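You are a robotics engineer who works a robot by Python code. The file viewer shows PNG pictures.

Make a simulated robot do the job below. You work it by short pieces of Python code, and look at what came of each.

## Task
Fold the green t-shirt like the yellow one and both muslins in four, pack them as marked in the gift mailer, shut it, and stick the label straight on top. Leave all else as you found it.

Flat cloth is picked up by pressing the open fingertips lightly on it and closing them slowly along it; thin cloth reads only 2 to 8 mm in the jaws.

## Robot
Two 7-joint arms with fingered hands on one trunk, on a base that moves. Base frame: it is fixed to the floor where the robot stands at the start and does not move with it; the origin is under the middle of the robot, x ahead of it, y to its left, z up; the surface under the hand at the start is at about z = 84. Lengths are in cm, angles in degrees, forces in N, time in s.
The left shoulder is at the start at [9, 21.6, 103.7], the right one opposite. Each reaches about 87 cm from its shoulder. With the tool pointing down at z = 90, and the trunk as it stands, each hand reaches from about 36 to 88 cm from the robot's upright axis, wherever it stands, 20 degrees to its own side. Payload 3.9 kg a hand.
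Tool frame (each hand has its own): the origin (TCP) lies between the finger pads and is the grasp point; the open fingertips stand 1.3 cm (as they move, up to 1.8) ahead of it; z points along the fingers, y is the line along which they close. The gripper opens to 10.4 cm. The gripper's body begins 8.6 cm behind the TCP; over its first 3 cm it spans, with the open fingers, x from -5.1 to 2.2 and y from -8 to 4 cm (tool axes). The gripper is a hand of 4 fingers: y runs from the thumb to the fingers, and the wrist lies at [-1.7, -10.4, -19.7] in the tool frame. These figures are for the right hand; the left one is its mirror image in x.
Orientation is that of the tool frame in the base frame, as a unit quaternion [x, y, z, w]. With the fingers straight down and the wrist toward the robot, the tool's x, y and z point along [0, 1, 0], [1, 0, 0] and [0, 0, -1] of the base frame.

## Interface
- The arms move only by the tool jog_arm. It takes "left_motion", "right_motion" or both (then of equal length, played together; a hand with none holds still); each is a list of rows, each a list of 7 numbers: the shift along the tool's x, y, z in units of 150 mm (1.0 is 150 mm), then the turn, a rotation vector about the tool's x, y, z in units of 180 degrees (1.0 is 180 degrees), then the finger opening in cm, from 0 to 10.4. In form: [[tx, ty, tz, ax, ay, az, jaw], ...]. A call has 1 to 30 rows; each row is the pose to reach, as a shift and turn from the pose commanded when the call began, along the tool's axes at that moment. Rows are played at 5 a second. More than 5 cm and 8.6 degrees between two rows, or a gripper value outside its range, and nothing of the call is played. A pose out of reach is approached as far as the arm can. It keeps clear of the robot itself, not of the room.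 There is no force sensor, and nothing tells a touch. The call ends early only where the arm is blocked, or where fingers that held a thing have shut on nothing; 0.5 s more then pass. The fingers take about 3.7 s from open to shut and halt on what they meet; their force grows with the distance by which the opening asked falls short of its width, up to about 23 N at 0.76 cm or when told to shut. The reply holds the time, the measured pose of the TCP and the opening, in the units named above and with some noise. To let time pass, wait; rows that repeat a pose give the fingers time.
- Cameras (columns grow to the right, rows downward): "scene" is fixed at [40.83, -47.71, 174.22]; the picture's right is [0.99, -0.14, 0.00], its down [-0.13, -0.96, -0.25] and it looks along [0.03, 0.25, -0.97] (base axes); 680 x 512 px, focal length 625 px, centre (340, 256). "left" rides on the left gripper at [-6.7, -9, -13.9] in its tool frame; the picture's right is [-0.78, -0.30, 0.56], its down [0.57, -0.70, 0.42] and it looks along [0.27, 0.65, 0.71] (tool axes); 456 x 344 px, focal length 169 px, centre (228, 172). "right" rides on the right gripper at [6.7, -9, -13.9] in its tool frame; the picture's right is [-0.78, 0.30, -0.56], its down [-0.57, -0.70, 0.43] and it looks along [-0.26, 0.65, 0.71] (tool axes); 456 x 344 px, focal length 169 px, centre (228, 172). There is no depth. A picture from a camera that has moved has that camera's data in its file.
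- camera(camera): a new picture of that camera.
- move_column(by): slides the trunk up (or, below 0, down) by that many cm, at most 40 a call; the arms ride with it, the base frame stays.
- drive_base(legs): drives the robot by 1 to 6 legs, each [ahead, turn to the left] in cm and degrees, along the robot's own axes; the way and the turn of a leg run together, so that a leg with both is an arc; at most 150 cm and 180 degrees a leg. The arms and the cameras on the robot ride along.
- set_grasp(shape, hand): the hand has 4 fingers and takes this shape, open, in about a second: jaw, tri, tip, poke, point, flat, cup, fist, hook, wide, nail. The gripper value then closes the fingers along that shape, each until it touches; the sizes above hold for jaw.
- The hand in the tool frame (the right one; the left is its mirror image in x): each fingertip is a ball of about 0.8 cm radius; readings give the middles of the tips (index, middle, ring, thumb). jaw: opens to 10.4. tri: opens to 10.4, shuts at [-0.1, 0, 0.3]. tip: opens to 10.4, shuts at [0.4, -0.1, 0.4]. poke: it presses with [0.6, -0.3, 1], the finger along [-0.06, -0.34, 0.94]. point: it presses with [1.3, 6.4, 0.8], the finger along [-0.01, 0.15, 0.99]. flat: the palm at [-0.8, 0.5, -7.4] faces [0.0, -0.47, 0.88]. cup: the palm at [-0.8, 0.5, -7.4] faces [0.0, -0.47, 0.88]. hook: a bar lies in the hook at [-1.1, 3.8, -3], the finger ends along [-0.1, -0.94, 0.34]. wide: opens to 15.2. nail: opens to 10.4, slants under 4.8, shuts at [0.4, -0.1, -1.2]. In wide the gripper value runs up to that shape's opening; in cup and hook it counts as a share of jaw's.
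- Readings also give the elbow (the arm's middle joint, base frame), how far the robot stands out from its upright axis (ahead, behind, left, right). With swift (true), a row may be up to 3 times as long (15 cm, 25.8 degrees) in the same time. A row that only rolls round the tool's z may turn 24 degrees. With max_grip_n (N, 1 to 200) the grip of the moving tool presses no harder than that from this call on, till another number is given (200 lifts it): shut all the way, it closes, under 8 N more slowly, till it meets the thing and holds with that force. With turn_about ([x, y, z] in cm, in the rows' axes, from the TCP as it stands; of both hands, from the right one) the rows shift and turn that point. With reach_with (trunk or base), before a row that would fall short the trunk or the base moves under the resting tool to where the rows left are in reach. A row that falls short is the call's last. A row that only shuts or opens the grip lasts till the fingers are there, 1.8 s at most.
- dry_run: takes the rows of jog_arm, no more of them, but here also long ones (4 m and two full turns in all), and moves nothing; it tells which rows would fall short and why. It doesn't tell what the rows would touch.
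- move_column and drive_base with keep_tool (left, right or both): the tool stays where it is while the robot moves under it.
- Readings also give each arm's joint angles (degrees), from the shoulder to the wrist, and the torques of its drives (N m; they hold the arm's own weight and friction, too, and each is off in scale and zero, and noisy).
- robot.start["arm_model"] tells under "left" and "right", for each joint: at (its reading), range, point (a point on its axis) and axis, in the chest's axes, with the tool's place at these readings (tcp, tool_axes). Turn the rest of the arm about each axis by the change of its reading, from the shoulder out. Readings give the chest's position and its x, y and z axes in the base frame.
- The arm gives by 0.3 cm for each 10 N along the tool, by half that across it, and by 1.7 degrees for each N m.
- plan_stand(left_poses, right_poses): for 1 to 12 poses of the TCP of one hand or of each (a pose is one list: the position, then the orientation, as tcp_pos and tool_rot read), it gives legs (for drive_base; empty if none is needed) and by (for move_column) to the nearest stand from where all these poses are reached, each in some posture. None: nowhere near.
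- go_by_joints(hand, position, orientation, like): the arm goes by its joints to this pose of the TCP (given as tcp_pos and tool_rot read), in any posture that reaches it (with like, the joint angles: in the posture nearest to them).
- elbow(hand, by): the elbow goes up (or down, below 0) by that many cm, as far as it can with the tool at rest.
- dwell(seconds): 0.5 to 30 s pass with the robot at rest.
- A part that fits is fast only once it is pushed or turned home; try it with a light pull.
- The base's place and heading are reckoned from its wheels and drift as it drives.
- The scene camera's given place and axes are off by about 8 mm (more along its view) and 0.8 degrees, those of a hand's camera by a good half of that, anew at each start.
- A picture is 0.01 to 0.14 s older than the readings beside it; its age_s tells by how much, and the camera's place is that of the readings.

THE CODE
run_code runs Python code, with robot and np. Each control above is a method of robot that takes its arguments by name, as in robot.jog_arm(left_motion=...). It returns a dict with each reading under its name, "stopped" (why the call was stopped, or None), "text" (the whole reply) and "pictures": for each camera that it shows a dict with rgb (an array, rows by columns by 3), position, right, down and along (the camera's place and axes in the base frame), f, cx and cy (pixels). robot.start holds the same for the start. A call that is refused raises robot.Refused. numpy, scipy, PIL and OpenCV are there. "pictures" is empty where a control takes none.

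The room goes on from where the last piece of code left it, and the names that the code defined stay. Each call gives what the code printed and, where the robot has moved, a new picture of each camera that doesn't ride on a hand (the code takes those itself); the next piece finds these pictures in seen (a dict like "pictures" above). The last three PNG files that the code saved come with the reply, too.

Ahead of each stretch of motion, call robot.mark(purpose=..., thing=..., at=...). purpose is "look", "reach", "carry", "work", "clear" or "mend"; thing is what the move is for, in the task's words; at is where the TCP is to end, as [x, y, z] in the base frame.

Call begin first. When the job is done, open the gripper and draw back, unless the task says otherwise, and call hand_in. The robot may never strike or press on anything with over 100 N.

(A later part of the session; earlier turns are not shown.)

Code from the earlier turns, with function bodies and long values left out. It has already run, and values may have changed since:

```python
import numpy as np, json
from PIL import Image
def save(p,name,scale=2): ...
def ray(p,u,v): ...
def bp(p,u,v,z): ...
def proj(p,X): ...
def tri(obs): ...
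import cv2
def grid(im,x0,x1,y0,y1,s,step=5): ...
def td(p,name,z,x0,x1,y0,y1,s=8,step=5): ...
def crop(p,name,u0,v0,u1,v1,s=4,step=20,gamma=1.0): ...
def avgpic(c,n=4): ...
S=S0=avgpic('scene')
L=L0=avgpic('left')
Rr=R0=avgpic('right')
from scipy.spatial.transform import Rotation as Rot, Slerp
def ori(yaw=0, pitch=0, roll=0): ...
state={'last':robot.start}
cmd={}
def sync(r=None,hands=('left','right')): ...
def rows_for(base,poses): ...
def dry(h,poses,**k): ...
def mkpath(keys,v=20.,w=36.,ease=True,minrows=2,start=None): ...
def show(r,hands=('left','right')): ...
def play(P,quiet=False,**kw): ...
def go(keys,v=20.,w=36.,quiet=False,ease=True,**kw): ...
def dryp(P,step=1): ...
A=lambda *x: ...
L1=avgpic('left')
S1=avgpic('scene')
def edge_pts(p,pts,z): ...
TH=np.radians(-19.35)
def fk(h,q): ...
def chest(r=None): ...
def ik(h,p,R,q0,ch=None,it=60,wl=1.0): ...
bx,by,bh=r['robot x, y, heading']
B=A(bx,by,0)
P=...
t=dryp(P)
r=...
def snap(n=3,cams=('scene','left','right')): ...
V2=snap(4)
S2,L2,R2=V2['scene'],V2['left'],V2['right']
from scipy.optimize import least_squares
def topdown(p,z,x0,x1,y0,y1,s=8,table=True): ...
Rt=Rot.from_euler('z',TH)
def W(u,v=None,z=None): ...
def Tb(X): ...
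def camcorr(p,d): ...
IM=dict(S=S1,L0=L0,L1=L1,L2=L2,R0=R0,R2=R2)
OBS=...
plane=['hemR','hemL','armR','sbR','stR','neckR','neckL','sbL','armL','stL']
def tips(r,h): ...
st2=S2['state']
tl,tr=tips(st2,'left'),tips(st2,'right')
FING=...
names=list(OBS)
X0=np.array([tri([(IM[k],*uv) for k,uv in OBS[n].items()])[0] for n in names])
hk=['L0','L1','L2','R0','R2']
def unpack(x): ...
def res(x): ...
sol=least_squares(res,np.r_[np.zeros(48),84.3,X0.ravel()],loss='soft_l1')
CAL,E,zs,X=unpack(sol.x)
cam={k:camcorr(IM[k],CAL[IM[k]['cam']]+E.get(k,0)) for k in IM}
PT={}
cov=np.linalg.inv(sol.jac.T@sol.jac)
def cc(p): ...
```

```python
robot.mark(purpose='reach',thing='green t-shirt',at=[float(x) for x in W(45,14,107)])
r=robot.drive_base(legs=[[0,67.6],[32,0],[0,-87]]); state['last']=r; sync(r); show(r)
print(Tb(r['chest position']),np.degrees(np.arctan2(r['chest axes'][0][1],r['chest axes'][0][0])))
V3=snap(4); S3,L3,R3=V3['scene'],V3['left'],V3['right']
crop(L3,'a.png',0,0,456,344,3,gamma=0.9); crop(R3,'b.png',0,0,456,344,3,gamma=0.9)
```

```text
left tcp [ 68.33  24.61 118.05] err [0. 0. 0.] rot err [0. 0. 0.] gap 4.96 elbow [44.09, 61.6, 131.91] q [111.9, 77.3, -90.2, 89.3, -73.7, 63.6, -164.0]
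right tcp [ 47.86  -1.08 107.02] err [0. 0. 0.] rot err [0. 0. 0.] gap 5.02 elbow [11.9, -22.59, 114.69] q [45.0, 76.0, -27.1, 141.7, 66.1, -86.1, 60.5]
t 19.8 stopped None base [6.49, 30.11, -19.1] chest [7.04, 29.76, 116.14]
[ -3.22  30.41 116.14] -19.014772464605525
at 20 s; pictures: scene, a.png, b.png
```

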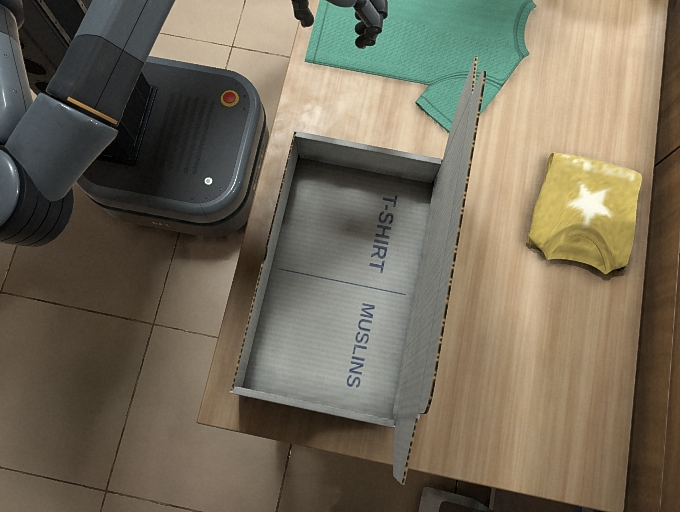

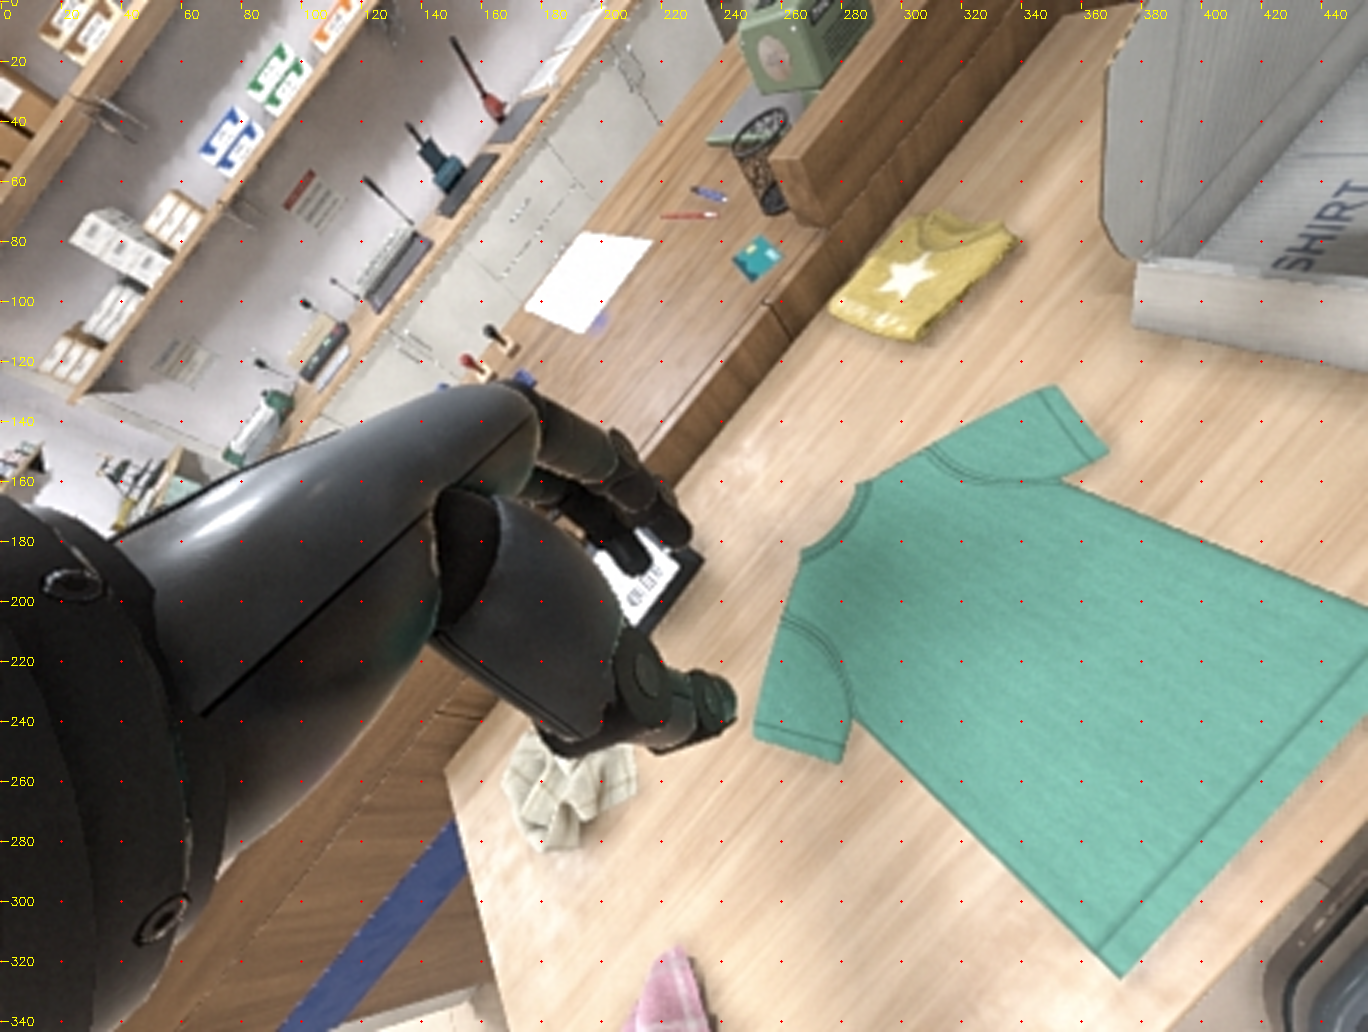

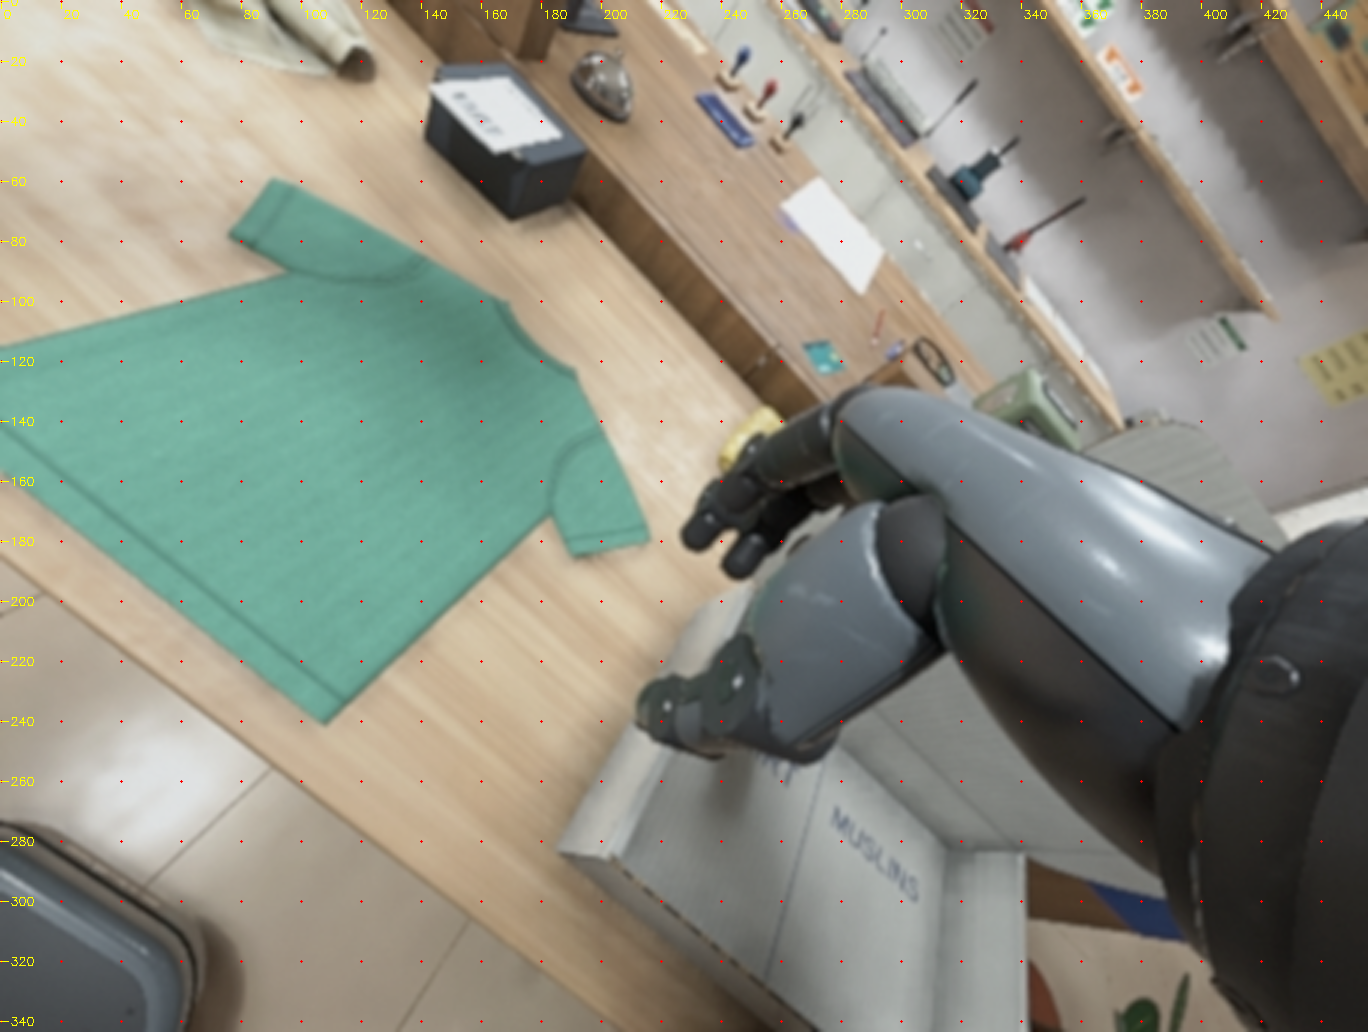

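```python
OBS3=dict(hemR=dict(R3=(325/3,724/3)),hemL=dict(L3=(1121/3,978/3)),armR=dict(L3=(1061/3,481/3),R3=(551/3,516/3)),sbR=dict(L3=(1110/3,451/3),R3=(573/3,558/3)),
 stR=dict(L3=(1056/3,385/3),R3=(651/3,541/3)),neckR=dict(L3=(858/3,483/3),R3=(576/3,370/3)),neckL=dict(L3=(801/3,550/3),R3=(509/3,301/3)),
 sbL=dict(L3=(840/3,764/3),R3=(229/3,236/3)),armL=dict(L3=(854/3,716/3),R3=(289/3,270/3)),stL=dict(L3=(752/3,736/3),R3=(274/3,178/3)),star=dict(L3=(908/3,274/3)))
# told frame -> table frame : Xt = GR*X + Gt
G=dict(R=Rt.inv(),t=np.zeros(3))
def tcam(p,g=None):
    q=camcorr(p,CAL[p['cam']]); g=dict(R=Rt.inv(),t=np.zeros(3)) if p['cam']=='scene' else (g or p.get('G') or G)
    q['position']=g['R'].apply(q['position'])+g['t']
    for k in ('right','down','along'): q[k]=g['R'].apply(q[k])
    return q
def mkG(x): return dict(R=Rot.from_euler('z',x[2],degrees=True)*Rt.inv(),t=A(x[0],x[1],0))
IM3=dict(L3=L3,R3=R3)
def res3(x):
    g=mkG(x); return np.concatenate([proj(tcam(IM3[k],g),PT[n])-uv for n in OBS3 for k,uv in OBS3[n].items()])
s=least_squares(res3,np.zeros(3)); print(s.x,s.fun.round(1))
for p in (L0,L1,L2,R0,R2): p['G']=dict(G)
G=mkG(s.x)
for p in (L3,R3): p['G']=dict(G)
for n in OBS3:
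    print(n,PT[n],[ (k,bp(tcam(IM3[k]),*uv,84.47)) for k,uv in OBS3[n].items()], tri([(tcam(IM3[k]),*uv) for k,uv in OBS3[n].items()])[0] if len(OBS3[n])>1 else '')
def TP(u,v,z,yaw=0,pitch=0,roll=0,j=None):
    return (G['R'].inv().apply(A(u,v,z)-G['t']),G['R'].inv()*ori(yaw,pitch,roll),j)
def toT(X): return G['R'].apply(np.array(X,float))+G['t']
def told(X): return [float(x) for x in G['R'].inv().apply(np.array(X,float)-G['t'])]
def snap(n=3,cams=('scene','left','right')):
    out={}
    for c in cams:
        p=avgpic(c,n); p['cam']=c; p['state']=state['last']; p['G']=dict(G); out[c]=tcam(p); out[c]['raw']=p
    return out
def tdimg(p,z,x0,x1,y0,y1,s=8,step=5): return grid(topdown(p,z,x0,x1,y0,y1,s,table=False),x0,x1,y0,y1,s,step)
def td(ps,name,z,x0,x1,y0,y1,s=8,step=5):
    if isinstance(ps,dict): ps=[ps]
    Image.fromarray(np.hstack([tdimg(p,z,x0,x1,y0,y1,s,step) for p in ps])).save(name)
def show(r,hands=('left','right')):
    for h in hands:
        p=np.array(r[h+'_tcp_pos']); e=np.degrees((cmd[h][1].inv()*Rot.from_quat(r[h+'_tool_rot'])).as_rotvec())
        print(h,'tcp',toT(p),'err',G['R'].apply(p-cmd[h][0]),'rot',e.round(1),'gap',r[h+'_finger_gap'],'elbow',toT(r[h+'_elbow']).round(0),'q',r[h+'_joint angles'])
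    print('t',r['time_s'],'stopped',r['stopped'],'chest',toT(r['chest position']))
show(state['last'])
td([tcam(S3),tcam(L3)],'a.png',84.4,30,100,-10,70,9)
print('yellow',[bp(tcam(S3),510+u/7,135+v/7,85.5) for u,v in [(300,125),(922,280),(825,900),(130,710),(270,873),(670,975)]])
print(state['last']['right_fingertips'],state['last']['left_fingertips'])
```

```text
[-0.24 -0.21 -0.03] [ 1.6  0.4 -0.7  1.5  1.  -0.3  1.4  0.6  0.4  1.4  0.7 -0.3  0.7  0.6
  1.1  0.5 -0.5  0.6  1.5 -0.1 -0.3  0.7  1.1 -0.1 -0.7  1.5  0.8 -0.9
  0.2  2.2  1.  -0.2  0.2  1.7  1.6 -0.9  0.5  1.5]
hemR [38.8  21.7  84.44] [('R3', array([38.71, 21.92, 84.47]))] 
hemL [39.18 48.53 84.45] [('L3', array([39.23, 48.26, 84.47]))] 
armR [59.15 21.23 84.49] [('L3', array([59.29, 21.39, 84.47])), ('R3', array([59.02, 21.57, 84.47]))] [59.17 21.49 84.46]
sbR [57.64 17.79 84.51] [('L3', array([57.91, 17.46, 84.47])), ('R3', array([57.47, 17.86, 84.47]))] [57.67 17.72 84.58]
stR [64.64 13.22 84.48] [('L3', array([64.88, 13.1 , 84.47])), ('R3', array([64.52, 13.54, 84.47]))] [64.61 13.42 84.66]
neckR [74.39 30.12 84.46] [('L3', array([74.39, 29.88, 84.47])), ('R3', array([73.88, 30.35, 84.47]))] [73.93 30.16 84.75]
neckL [74.49 39.43 84.46] [('L3', array([74.54, 39.19, 84.47])), ('R3', array([74.11, 39.51, 84.47]))] [74.19 39.34 84.66]
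sbL [58.07 52.28 84.53] [('L3', array([58.18, 51.9 , 84.47])), ('R3', array([57.81, 52.17, 84.47]))] [57.94 51.97 84.61]
armL [59.43 48.45 84.44] [('L3', array([59.8 , 48.09, 84.47])), ('R3', array([59.19, 48.46, 84.47]))] [59.43 48.23 84.63]
stL [65.25 56.6  84.48] [('L3', array([65.62, 56.34, 84.47])), ('R3', array([64.7 , 56.42, 84.47]))] [65.35 56.58 84.2 ]
star [86.16  5.58 85.46] [('L3', array([87.7 ,  4.22, 84.47]))] 
left tcp [ 56.09  45.62 118.05] err [0. 0. 0.] rot [0. 0. 0.] gap 4.96 elbow [ 21.  73. 132.] q [111.9, 77.3, -90.2, 89.3, -73.7, 63.6, -164.0]
right tcp [ 45.28  14.61 107.02] err [0. 0. 0.] rot [0. 0. 0.] gap 5.02 elbow [ 18. -18. 115.] q [45.0, 76.0, -27.1, 141.7, 66.1, -86.1, 60.5]
t 19.8 stopped None chest [ -3.45  30.2  116.14]
yellow [array([79.79, 12.95, 85.5 ]), array([93.57, 11.96, 85.5 ]), array([92.55, -2.49, 85.5 ]), array([77.67, -1.18, 85.5 ]), array([80.98, -4.18, 85.5 ]), array([89.48, -4.75, 85.5 ])]
[[0.99, 3.18, 0.38], [-1.14, 3.25, 0.3], [-3.17, 3.28, -0.05], [-0.01, -3.31, 0.3]] [[-0.99, 3.33, 0.36], [1.04, 3.3, 0.43], [3.24, 3.33, 0.03], [0.02, -3.28, 0.34]]
at 20 s; pictures: a.png
```

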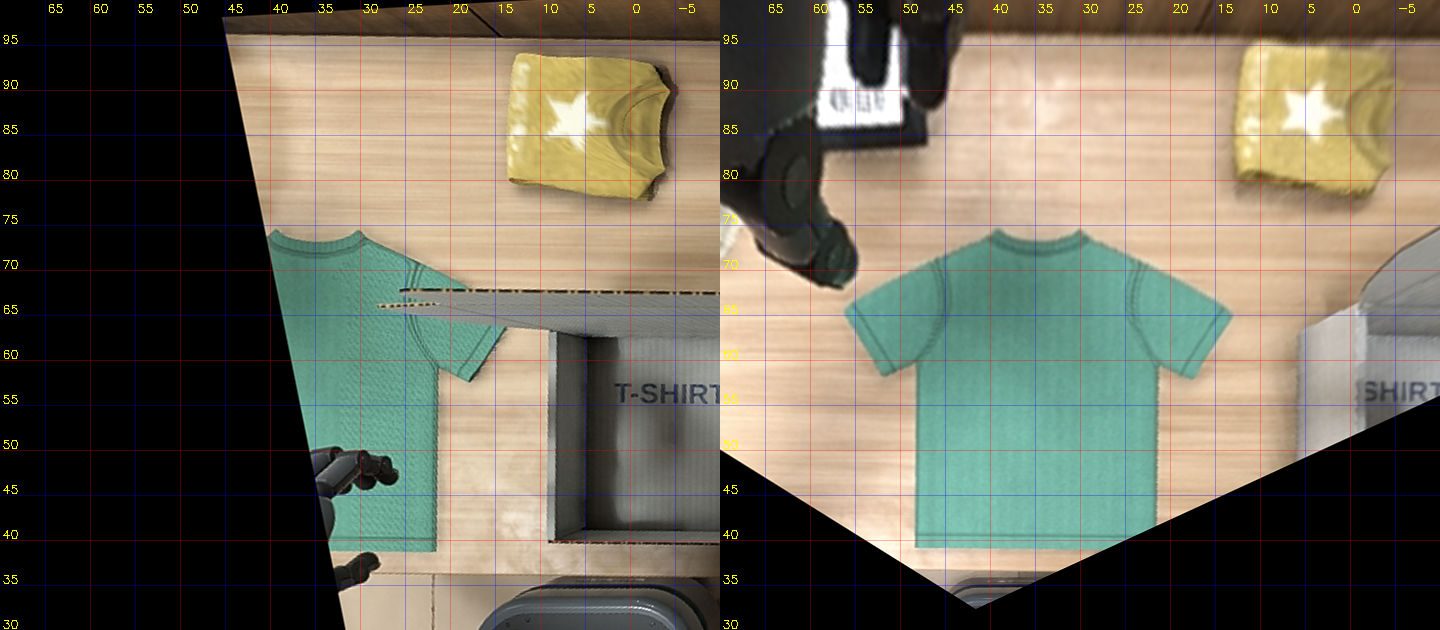

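```python
def seq(*keylists,v=20.):
    st=dict(cmd); out={}
    for keys in keylists:
        P=mkpath(keys,v=v,start=st)
        n=len(list(P.values())[0])
        for h in ('left','right'):
            out.setdefault(h,[]); out[h]+=P.get(h,[st[h]]*n); st[h]=out[h][-1]
    return out
for ly in (-33,-20,-10):
  for ry in (0,12):
    k1=[dict(left=TP(62,26,100,ly,j=4.2),right=TP(44,20,94,ry,j=4.2)),dict(left=TP(62,16.8,87.5,ly,j=4.2),right=TP(42.6,23.2,87.5,ry,j=4.2))]
    k2=[dict(left=TP(61,27.8,95,ly,j=0),right=TP(42.6,27.8,90.5,ry,j=0)),dict(left=TP(61,38.6,87.5,ly,j=0),right=TP(42.6,32.4,87.5,ry,j=0))]
    P=seq(k1,k2); print(ly,ry,len(P['left']),dryp(P).split('\n')[0][:400])
for ly in (-33,-20):
    q,e,pts=ik('left',*TP(62,16.8,87.5,ly)[:2],state['last']['left_joint angles']); print(q,e,toT(pts))
q,e,pts=ik('right',*TP(42.6,23.2,87.5,0)[:2],state['last']['right_joint angles']); print(q,e,toT(pts))
```

```text
-33 0 22 every row is in reach
-33 12 22 every row is in reach
-20 0 22 every row is in reach
-20 12 22 every row is in reach
-10 0 22 every row is in reach
-10 12 22 every row is in reach
[  93.43   18.21 -100.65   51.39  -83.17   35.66 -157.39] 0.016656929678046422 [[  3.46  45.61 116.14]
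 [  5.47  51.93 118.22]
 [ 14.13  51.97 118.75]
 [ 34.43  49.44 118.64]
 [ 43.77  43.58 116.1 ]
 [ 54.13  23.9  107.15]
 [ 56.91  22.1  102.76]]
[  98.98   15.08 -107.21   51.97  -87.86   38.5  -134.81] 0.009922646091904215 [[  3.46  45.61 116.14]
 [  5.45  51.87 118.41]
 [ 14.02  51.21 119.6 ]
 [ 34.05  47.22 120.72]
 [ 43.12  40.97 118.14]
 [ 52.74  21.95 107.15]
 [ 55.85  20.83 102.76]]
[ 42.4   55.56 -68.15 136.51  20.98 -87.9   86.72] 0.00022729277289409823 [[  3.62  14.9  116.15]
 [  5.04   8.12 116.67]
 [  9.67   1.51 113.47]
 [ 22.41 -11.97 104.85]
 [ 25.67  -1.25 103.33]
 [ 32.15  21.51 107.15]
 [ 35.46  21.52 102.76]]
at 20 s; pictures: scene
```

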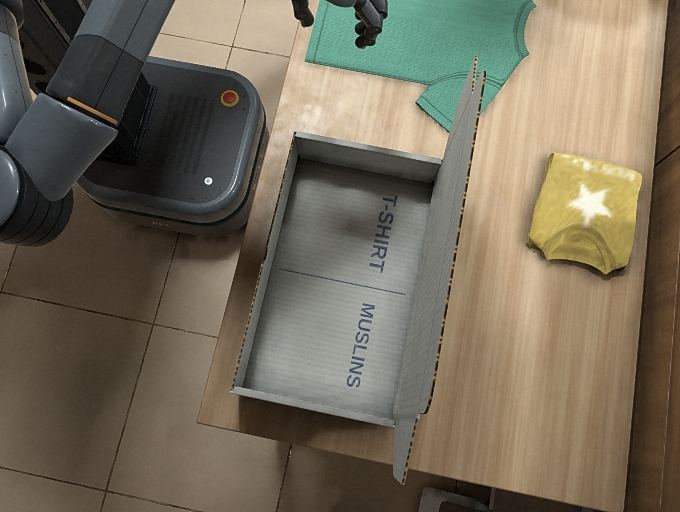

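```python
robot.mark(purpose='reach',thing='green t-shirt, right sleeve and hem corner',at=told([62,16.8,85.6]))
k1=[dict(left=TP(62,26,101,-25,j=4.4),right=TP(44,20.5,93,3,j=4.4)),dict(left=TP(62,17.3,90,-25,j=4.4),right=TP(42.5,23.2,88.5,0,j=4.4)),dict(left=TP(62,16.9,87.3,-25,j=4.4),right=TP(42.4,23.3,87.3,0,j=4.4),v=10)]
r=go(k1)
V4=snap(3)
def mark_tips(V,c,name,s=3,box=(0,0,456,344),z=84.47):
    p=V[c]; im=p['rgb'].copy(); crop(im,name,*box,s,gamma=0.9)
    im=np.array(Image.open(name))
    for h in ('left','right'):
        for X in tips(p['state'],h):
            X=toT(X)
            for Y,col in ((X,(255,0,0)),(A(X[0],X[1],z),(0,0,255))):
                if (Y-p['position'])@p['along']>1:
                    u,v=proj(p,Y); cv2.circle(im,(int((u-box[0])*s),int((v-box[1])*s)),4,col,-1)
    Image.fromarray(im).save(name)
mark_tips(V4,'left','a.png'); mark_tips(V4,'right','b.png')
for h in ('left','right'): print(r[h+'_fingertips'],r[h+'_joint torques'])
```

```text
left tcp [61.92 16.85 87.28] err [-0.08 -0.05 -0.02] rot [ 0.1  0.  -0.1] gap 4.35 elbow [ 34.  49. 119.] q [94.8, 17.0, -100.7, 52.2, -91.3, 39.1, -142.4]
right tcp [42.43 23.27 87.33] err [ 0.03 -0.03  0.03] rot [ 0.   0.  -0.4] gap 4.52 elbow [ 22. -12. 103.] q [38.8, 53.3, -65.3, 136.2, 19.1, -89.4, 83.9]
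t 22.8 stopped None chest [ -3.46  30.16 116.13]
[[-0.89, 2.97, 0.43], [1.16, 3.02, 0.45], [3.2, 3.06, 0.01], [-0.06, -3.14, 0.32]] [18.33, 5.02, 4.93, -2.21, 0.56, -0.93, 0.05]
[[0.89, 3.11, 0.38], [-1.0, 2.99, 0.4], [-3.19, 2.93, -0.03], [0.03, -3.1, 0.3]] [10.22, 3.05, 7.02, 5.13, -1.48, 0.01, -0.1]
at 23 s; pictures: scene, a.png, b.png
```

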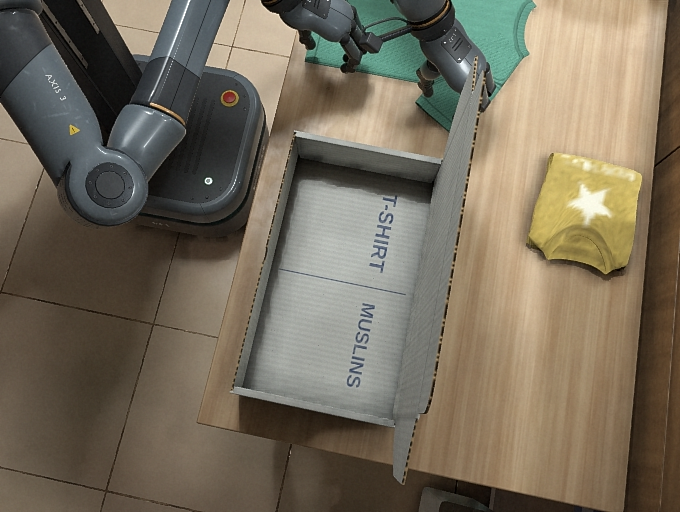

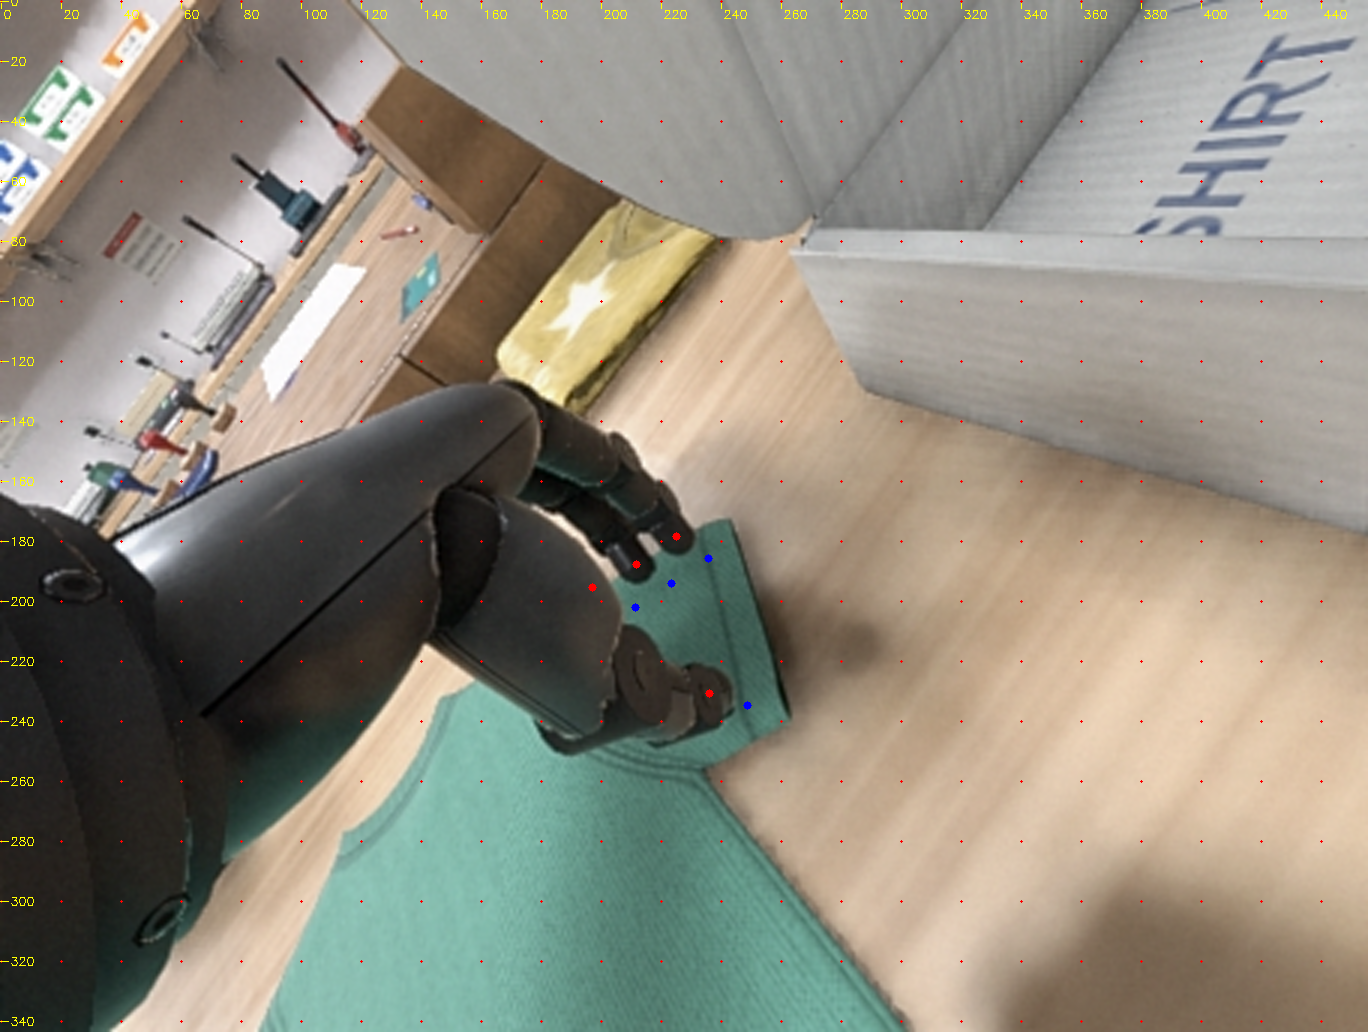

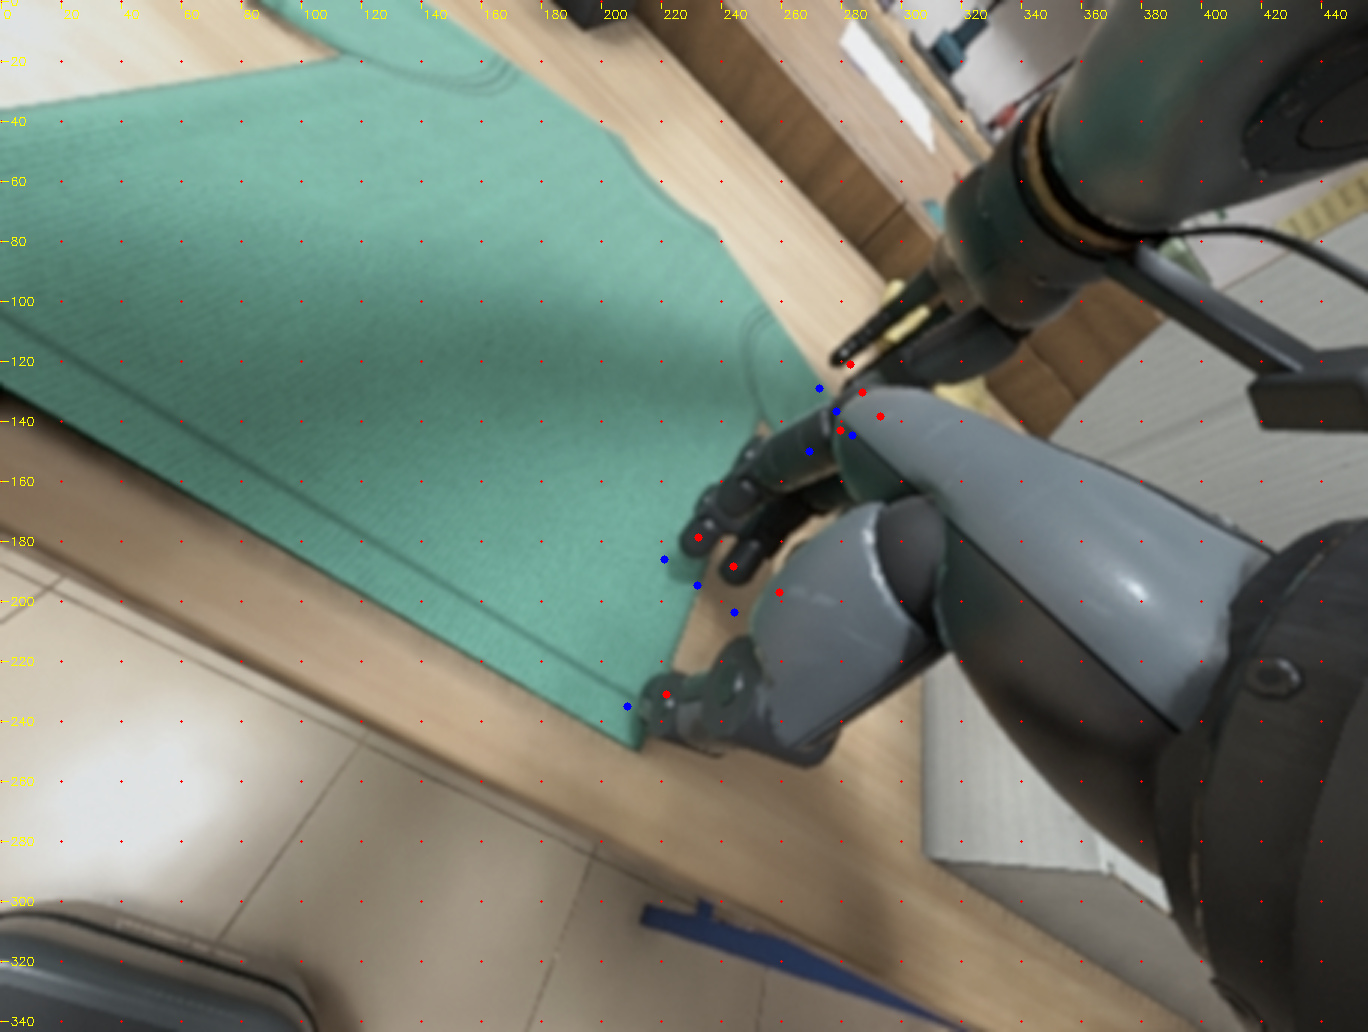

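```python
def fitshift(p,obs,pts=PT):
    def f(x):
        q=dict(p); q['position']=p['position']+x
        return np.concatenate([proj(q,pts[n])-uv for n,uv in obs.items()])
    s=least_squares(f,np.zeros(3)); return s.x,s.fun.round(1)
print(fitshift(V4['left'],dict(stR=(732/3,519/3),sbR=(792/3,717/3),armR=(708/3,771/3),neckR=(440/3,698/3),neckL=(344/3,832/3),hingeL=(814/3,217/3))))
print(fitshift(V4['right'],dict(hemR=(641/3,752/3),armL=(341/3,56/3),neckL=(622/3,135/3),neckR=(716/3,230/3))))
print(bp(V4['right'],641/3,752/3,84.47),bp(V4['right'],0,385/3,84.47),bp(V4['right'],700/3,590/3,84.47))
crop(V4['scene'],'a.png',260,0,540,150,5)
mark_tips(V4,'scene','a.png',5,(260,0,540,150))
```

```text
(array([ 0.39,  0.64, -0.25]), array([ 1.4, -2.1,  2.4, -0.2, -0.1, -0.3, -0.4, -1.1, -2.3,  1. , -1.6,
        1.9]))
(array([ 0.62, -0.52,  0.12]), array([-1. ,  0.2,  1. , -0.5, -0.4,  0. ,  1.1,  0.4]))
[38.21 22.18 84.47] [38.2  41.79 84.47] [45.3  22.13 84.47]
at 23 s; pictures: a.png
```

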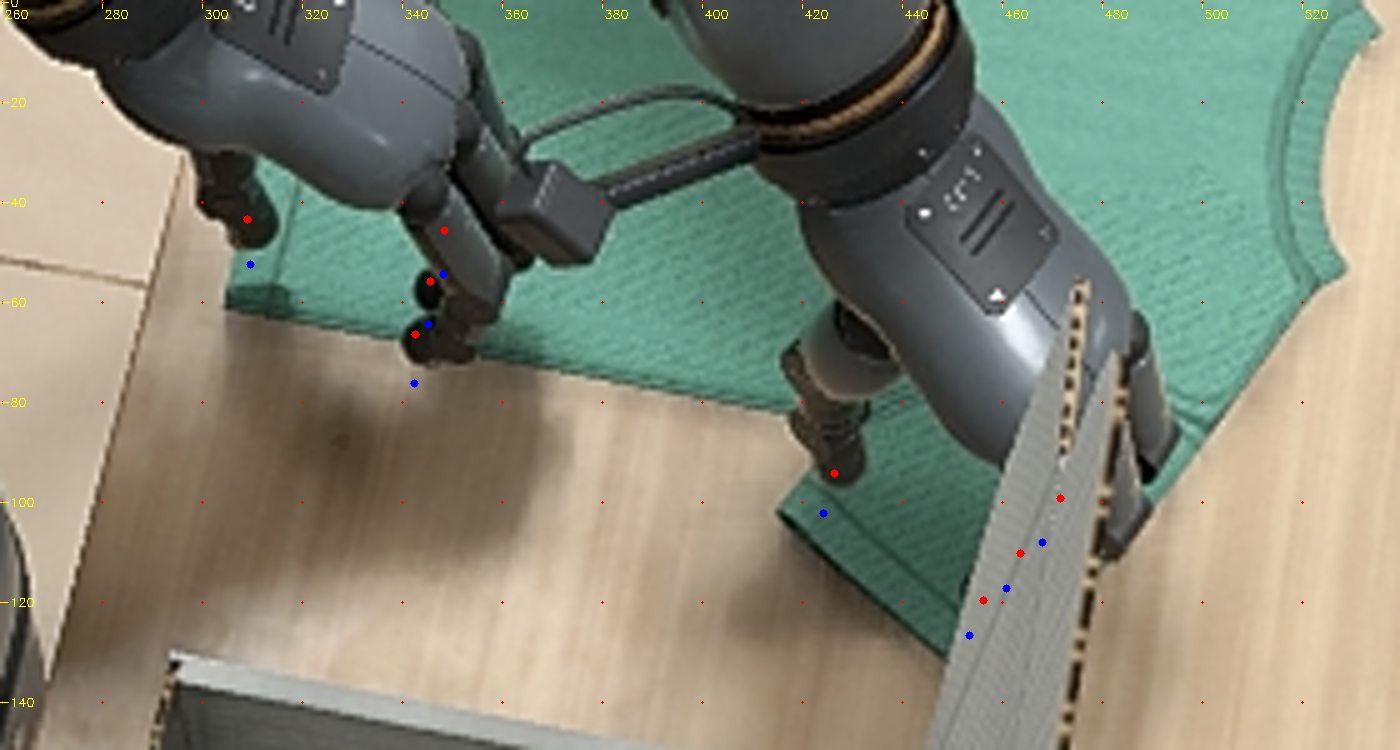

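```python
def feel(r,hands=('left','right')):
    for h in hands:
        p=toT(r[h+'_tcp_pos']); print(h,'z %.2f err %.2f'%(p[2],p[2]-cmd[h][0][2]),'rot',np.degrees((cmd[h][1].inv()*Rot.from_quat(r[h+'_tool_rot'])).as_rotvec()).round(1),'gap',r[h+'_finger_gap'],r[h+'_fingertips'],r[h+'_joint torques'])
r=go([dict(left=TP(61.8,16.5,85.7,-25,j=4.4),right=TP(42.1,23.8,85.55,0,j=4.4))],v=4,quiet=True); feel(r)
```

```text
left z 85.67 err -0.03 rot [-0.   0.1 -0.1] gap 4.35 [[-0.89, 2.97, 0.43], [1.16, 3.02, 0.45], [3.2, 3.06, 0.01], [-0.06, -3.14, 0.32]] [18.09, 4.67, 4.56, -1.96, 0.53, -0.9, 0.04]
right z 85.58 err 0.03 rot [ 0.   0.  -0.4] gap 4.52 [[0.89, 3.11, 0.38], [-1.0, 2.99, 0.4], [-3.19, 2.93, -0.03], [0.03, -3.1, 0.3]] [10.06, 2.75, 7.09, 5.24, -1.47, 0.02, -0.08]
at 24 s; pictures: scene
```

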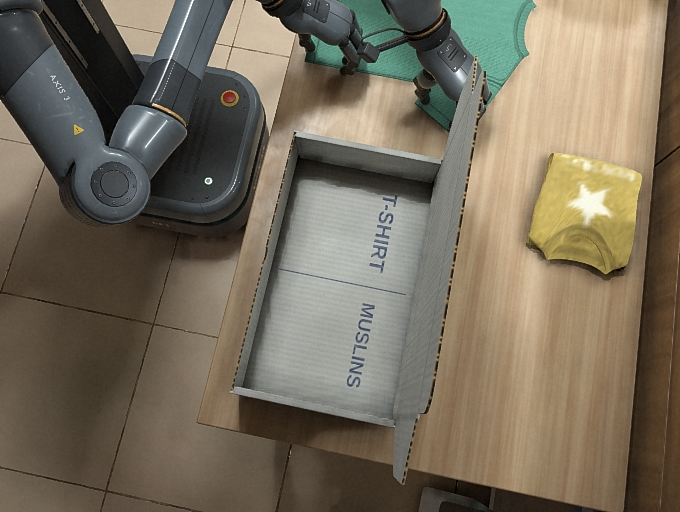

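```python
def force(r,r0,h):
    q=r[h+'_joint angles']; pp,RR,pts,ax=fk(h,q); J=np.cross(ax,pp-pts)/100.  # 7x3
    dt=np.array(r[h+'_joint torques'])-np.array(r0[h+'_joint torques'])
    w=1/A(.4,.4,.3,.25,.05,.05,.04)
    F=np.linalg.lstsq(J*w[:,None],-dt*w,rcond=None)[0]
    c,Rc=chest(r); return G['R'].apply(Rc@F)
rfree=r
r=go([dict(left=TP(61.8,16.5,85.35,-25,j=4.4),right=TP(42.1,23.8,85.2,0,j=4.4))],v=3,quiet=True); feel(r)
for h in ('left','right'): print(h,force(r,rfree,h))
```

```text
left z 85.56 err 0.21 rot [-0.2  0.2 -0.2] gap 4.33 [[-0.91, 2.98, 0.35], [1.16, 3.02, 0.45], [3.2, 3.06, 0.01], [-0.06, -3.14, 0.32]] [16.04, 3.58, 4.2, -1.92, 0.46, -0.58, 0.02]
right z 85.24 err 0.04 rot [ 0.1 -0.1 -0.4] gap 4.52 [[0.89, 3.11, 0.38], [-1.0, 2.99, 0.4], [-3.19, 2.93, -0.03], [0.03, -3.1, 0.3]] [10.08, 1.83, 6.89, 4.98, -1.44, -0.01, -0.06]
left [ 0.21 -0.13  2.77]
right [-0.19 -0.05  0.43]
at 25 s; pictures: scene
```

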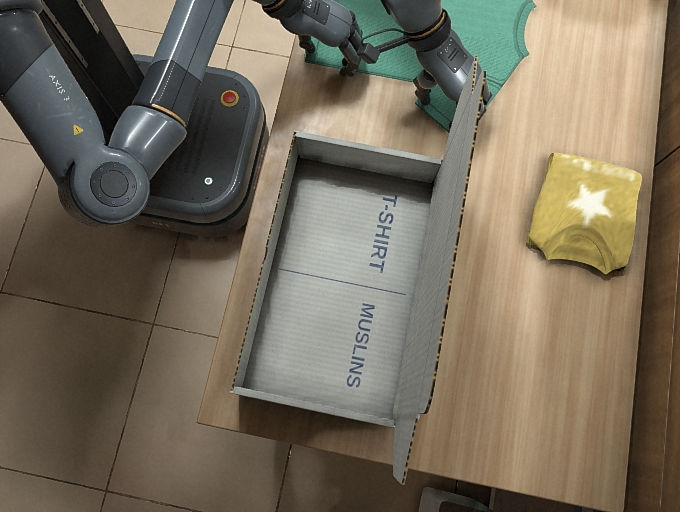

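```python
robot.mark(purpose='work',thing='green t-shirt, pinch the right side',at=told([61,16.9,85.4]))
k=[dict(left=TP(61.8,16.5,85.35,-25,1,j=4.4),right=TP(42.1,23.8,85.0,0,1,j=4.4),t=0.3),
   dict(left=TP(61.0,16.9,85.35,-25,1,j=0.0),right=TP(42.9,23.8,85.0,0,1,j=0.0),t=2.4),dict(t=0.6,left=(None,None,0),right=(None,None,0))]
r=go(k,quiet=True,ease=False); feel(r)
for h in ('left','right'): print(h,force(r,rfree,h))
V5=snap(2)
crop(V5['left'],'a.png',120,100,360,344,4,gamma=0.8);crop(V5['right'],'b.png',100,100,340,344,4,gamma=0.8);crop(V5['scene'],'c.png',260,0,540,150,5)
```

```text
left z 85.52 err 0.17 rot [ 0.  -0.  -0.2] gap 0.53 [[-0.81, 1.11, 0.36], [1.1, 0.93, 0.28], [3.04, 0.47, 0.07], [-0.05, -0.09, -0.07]] [15.92, 3.96, 4.31, -1.93, 0.53, -0.33, 0.0]
right z 85.13 err 0.13 rot [-0.3 -0.1 -0. ] gap 0.58 [[0.82, 1.24, 0.45], [-1.08, 1.04, 0.45], [-2.99, 0.59, 0.18], [0.12, -0.35, 0.02]] [9.74, 2.92, 6.18, 4.65, -0.98, -0.21, -0.14]
left [ 1.6  -1.56  1.49]
right [0.83 0.75 2.21]
at 30 s; pictures: scene, a.png, b.png, c.png
```

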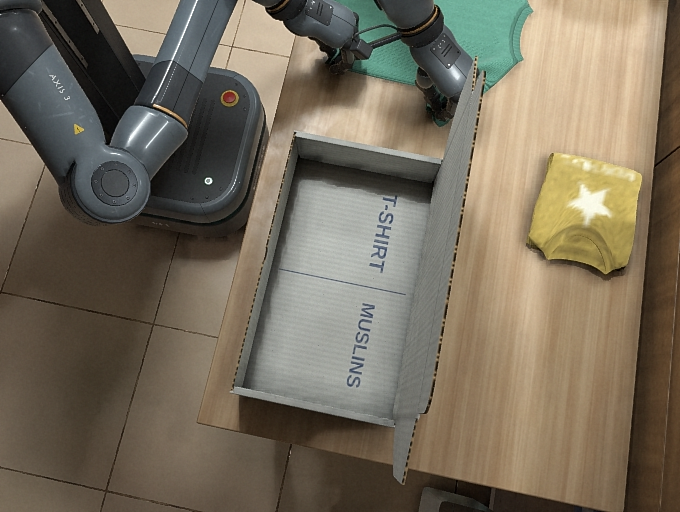

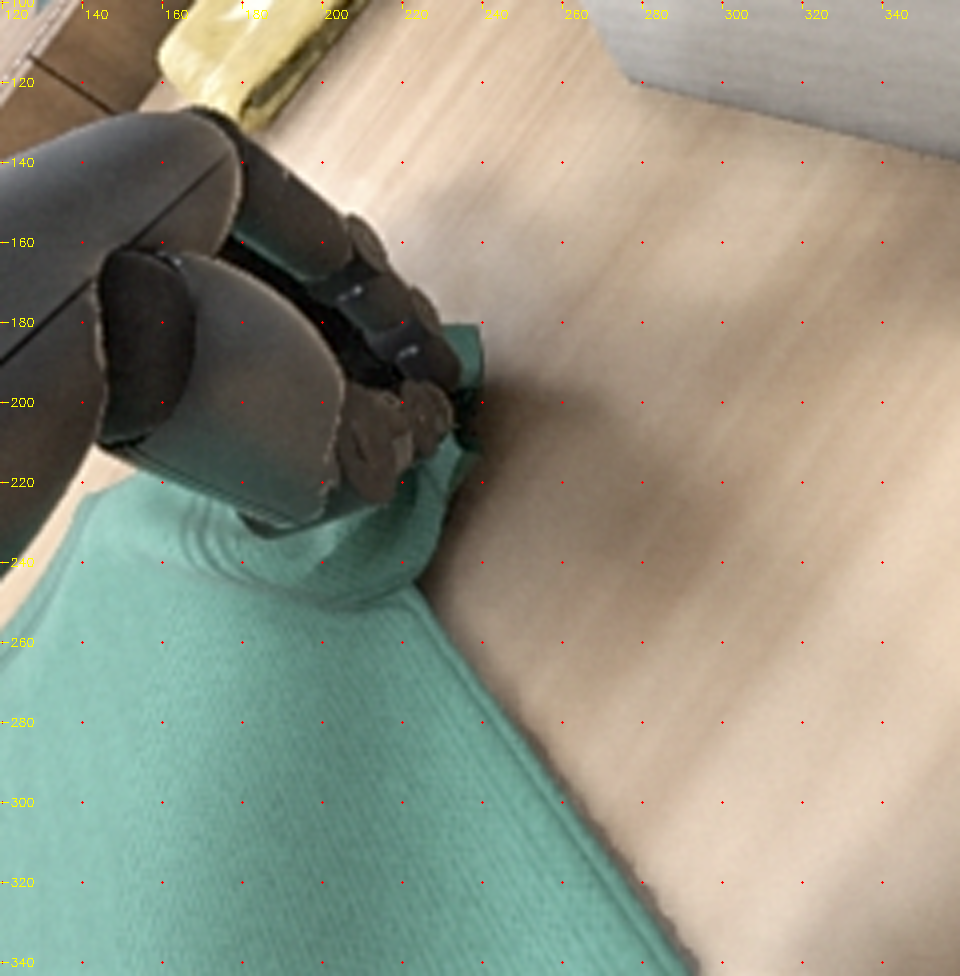

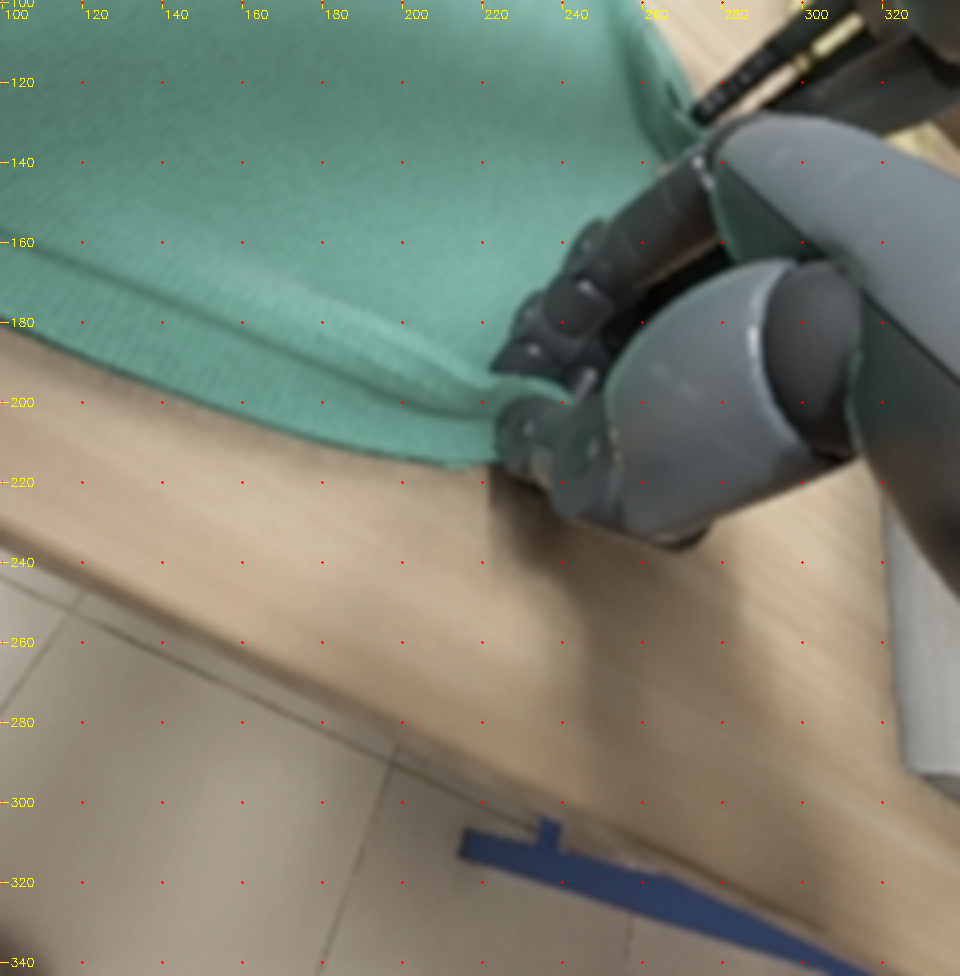

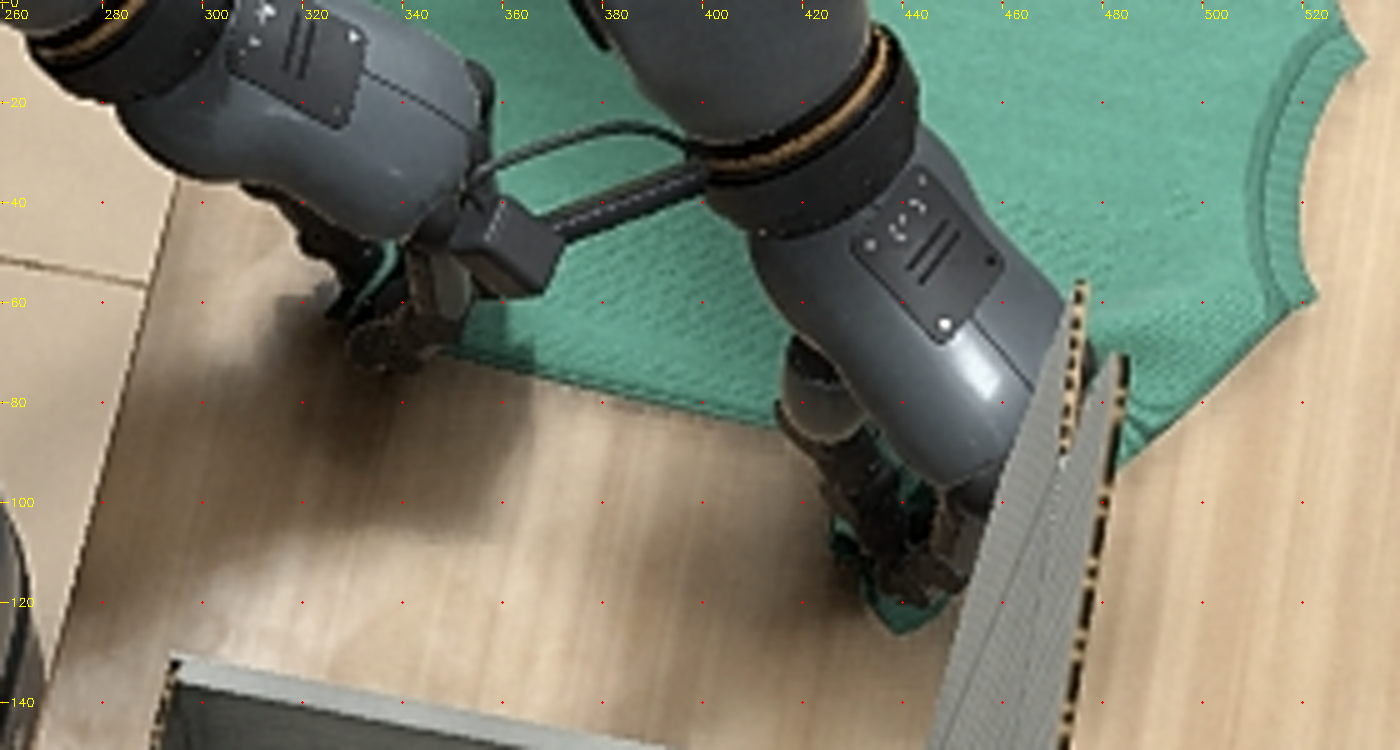

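```python
def LP(u,v,z,yaw=0,pitch=0,lean=0,j=None,leanU=0):
    # lean>0: the hand's body leans toward +V ; leanU>0: body leans toward +U
    return (G['R'].inv().apply(A(u,v,z)-G['t']),G['R'].inv()*Rot.from_euler('y',leanU,degrees=True)*Rot.from_euler('x',-lean,degrees=True)*ori(yaw,pitch),j)
k=[dict(left=LP(61,19.5,90.5,-25,1,6,0),right=LP(42.8,24.8,87.2,0,1,8,0)),
   dict(left=LP(61,26.8,93.8,-22,1,16,0),right=LP(42.6,27.9,88.5,0,1,22,0)),
   dict(left=LP(61,33.3,91.3,-18,1,26,0),right=LP(42.5,30.6,87.8,0,1,34,0)),
   dict(left=LP(61,36,87.8,-15,1,30,0),right=LP(42.4,31.8,86.6,0,1,40,0))]
P=mkpath(k,v=10,w=25); t=dryp(P); print(len(P['left']),t)
if t.startswith('every'):
    robot.mark(purpose='work',thing='green t-shirt, fold the right side in',at=told([61,36,87.8]))
    r=play(P)
    V6=snap(2)
    crop(V6['left'],'a.png',0,0,456,344,3,gamma=0.8);crop(V6['right'],'b.png',0,0,456,344,3,gamma=0.8);crop(V6['scene'],'c.png',280,0,560,150,5)
```

```text
15 every row is in reach
left fingertips at the last pose, as now bent (base frame): [[70.2, 12.6, 88.0], [71.0, 14.0, 87.2], [71.7, 15.7, 86.4], [69.7, 14.0, 87.9]]
right fingertips at the last pose, as now bent (base frame): [[52.1, 16.0, 85.8], [51.5, 14.7, 87.0], [50.6, 13.6, 88.5], [50.6, 16.2, 86.6]]
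left tcp [60.98 35.98 87.79] err [-0.02 -0.02 -0.01] rot [-0.  -0.1 -0.1] gap 0.48 elbow [ 27.  71. 115.] q [70.3, 59.2, -88.7, 82.6, -71.9, 13.1, -162.3]
right tcp [42.38 31.81 86.67] err [-0.02  0.01  0.07] rot [-0.3  0.2  0.3] gap 0.53 elbow [ 34.  10. 113.] q [82.9, 18.6, -97.8, 108.3, 48.1, -114.3, 94.6]
t 33.1 stopped None chest [ -3.46  30.17 116.01]
at 33 s; pictures: scene, a.png, b.png, c.png
```

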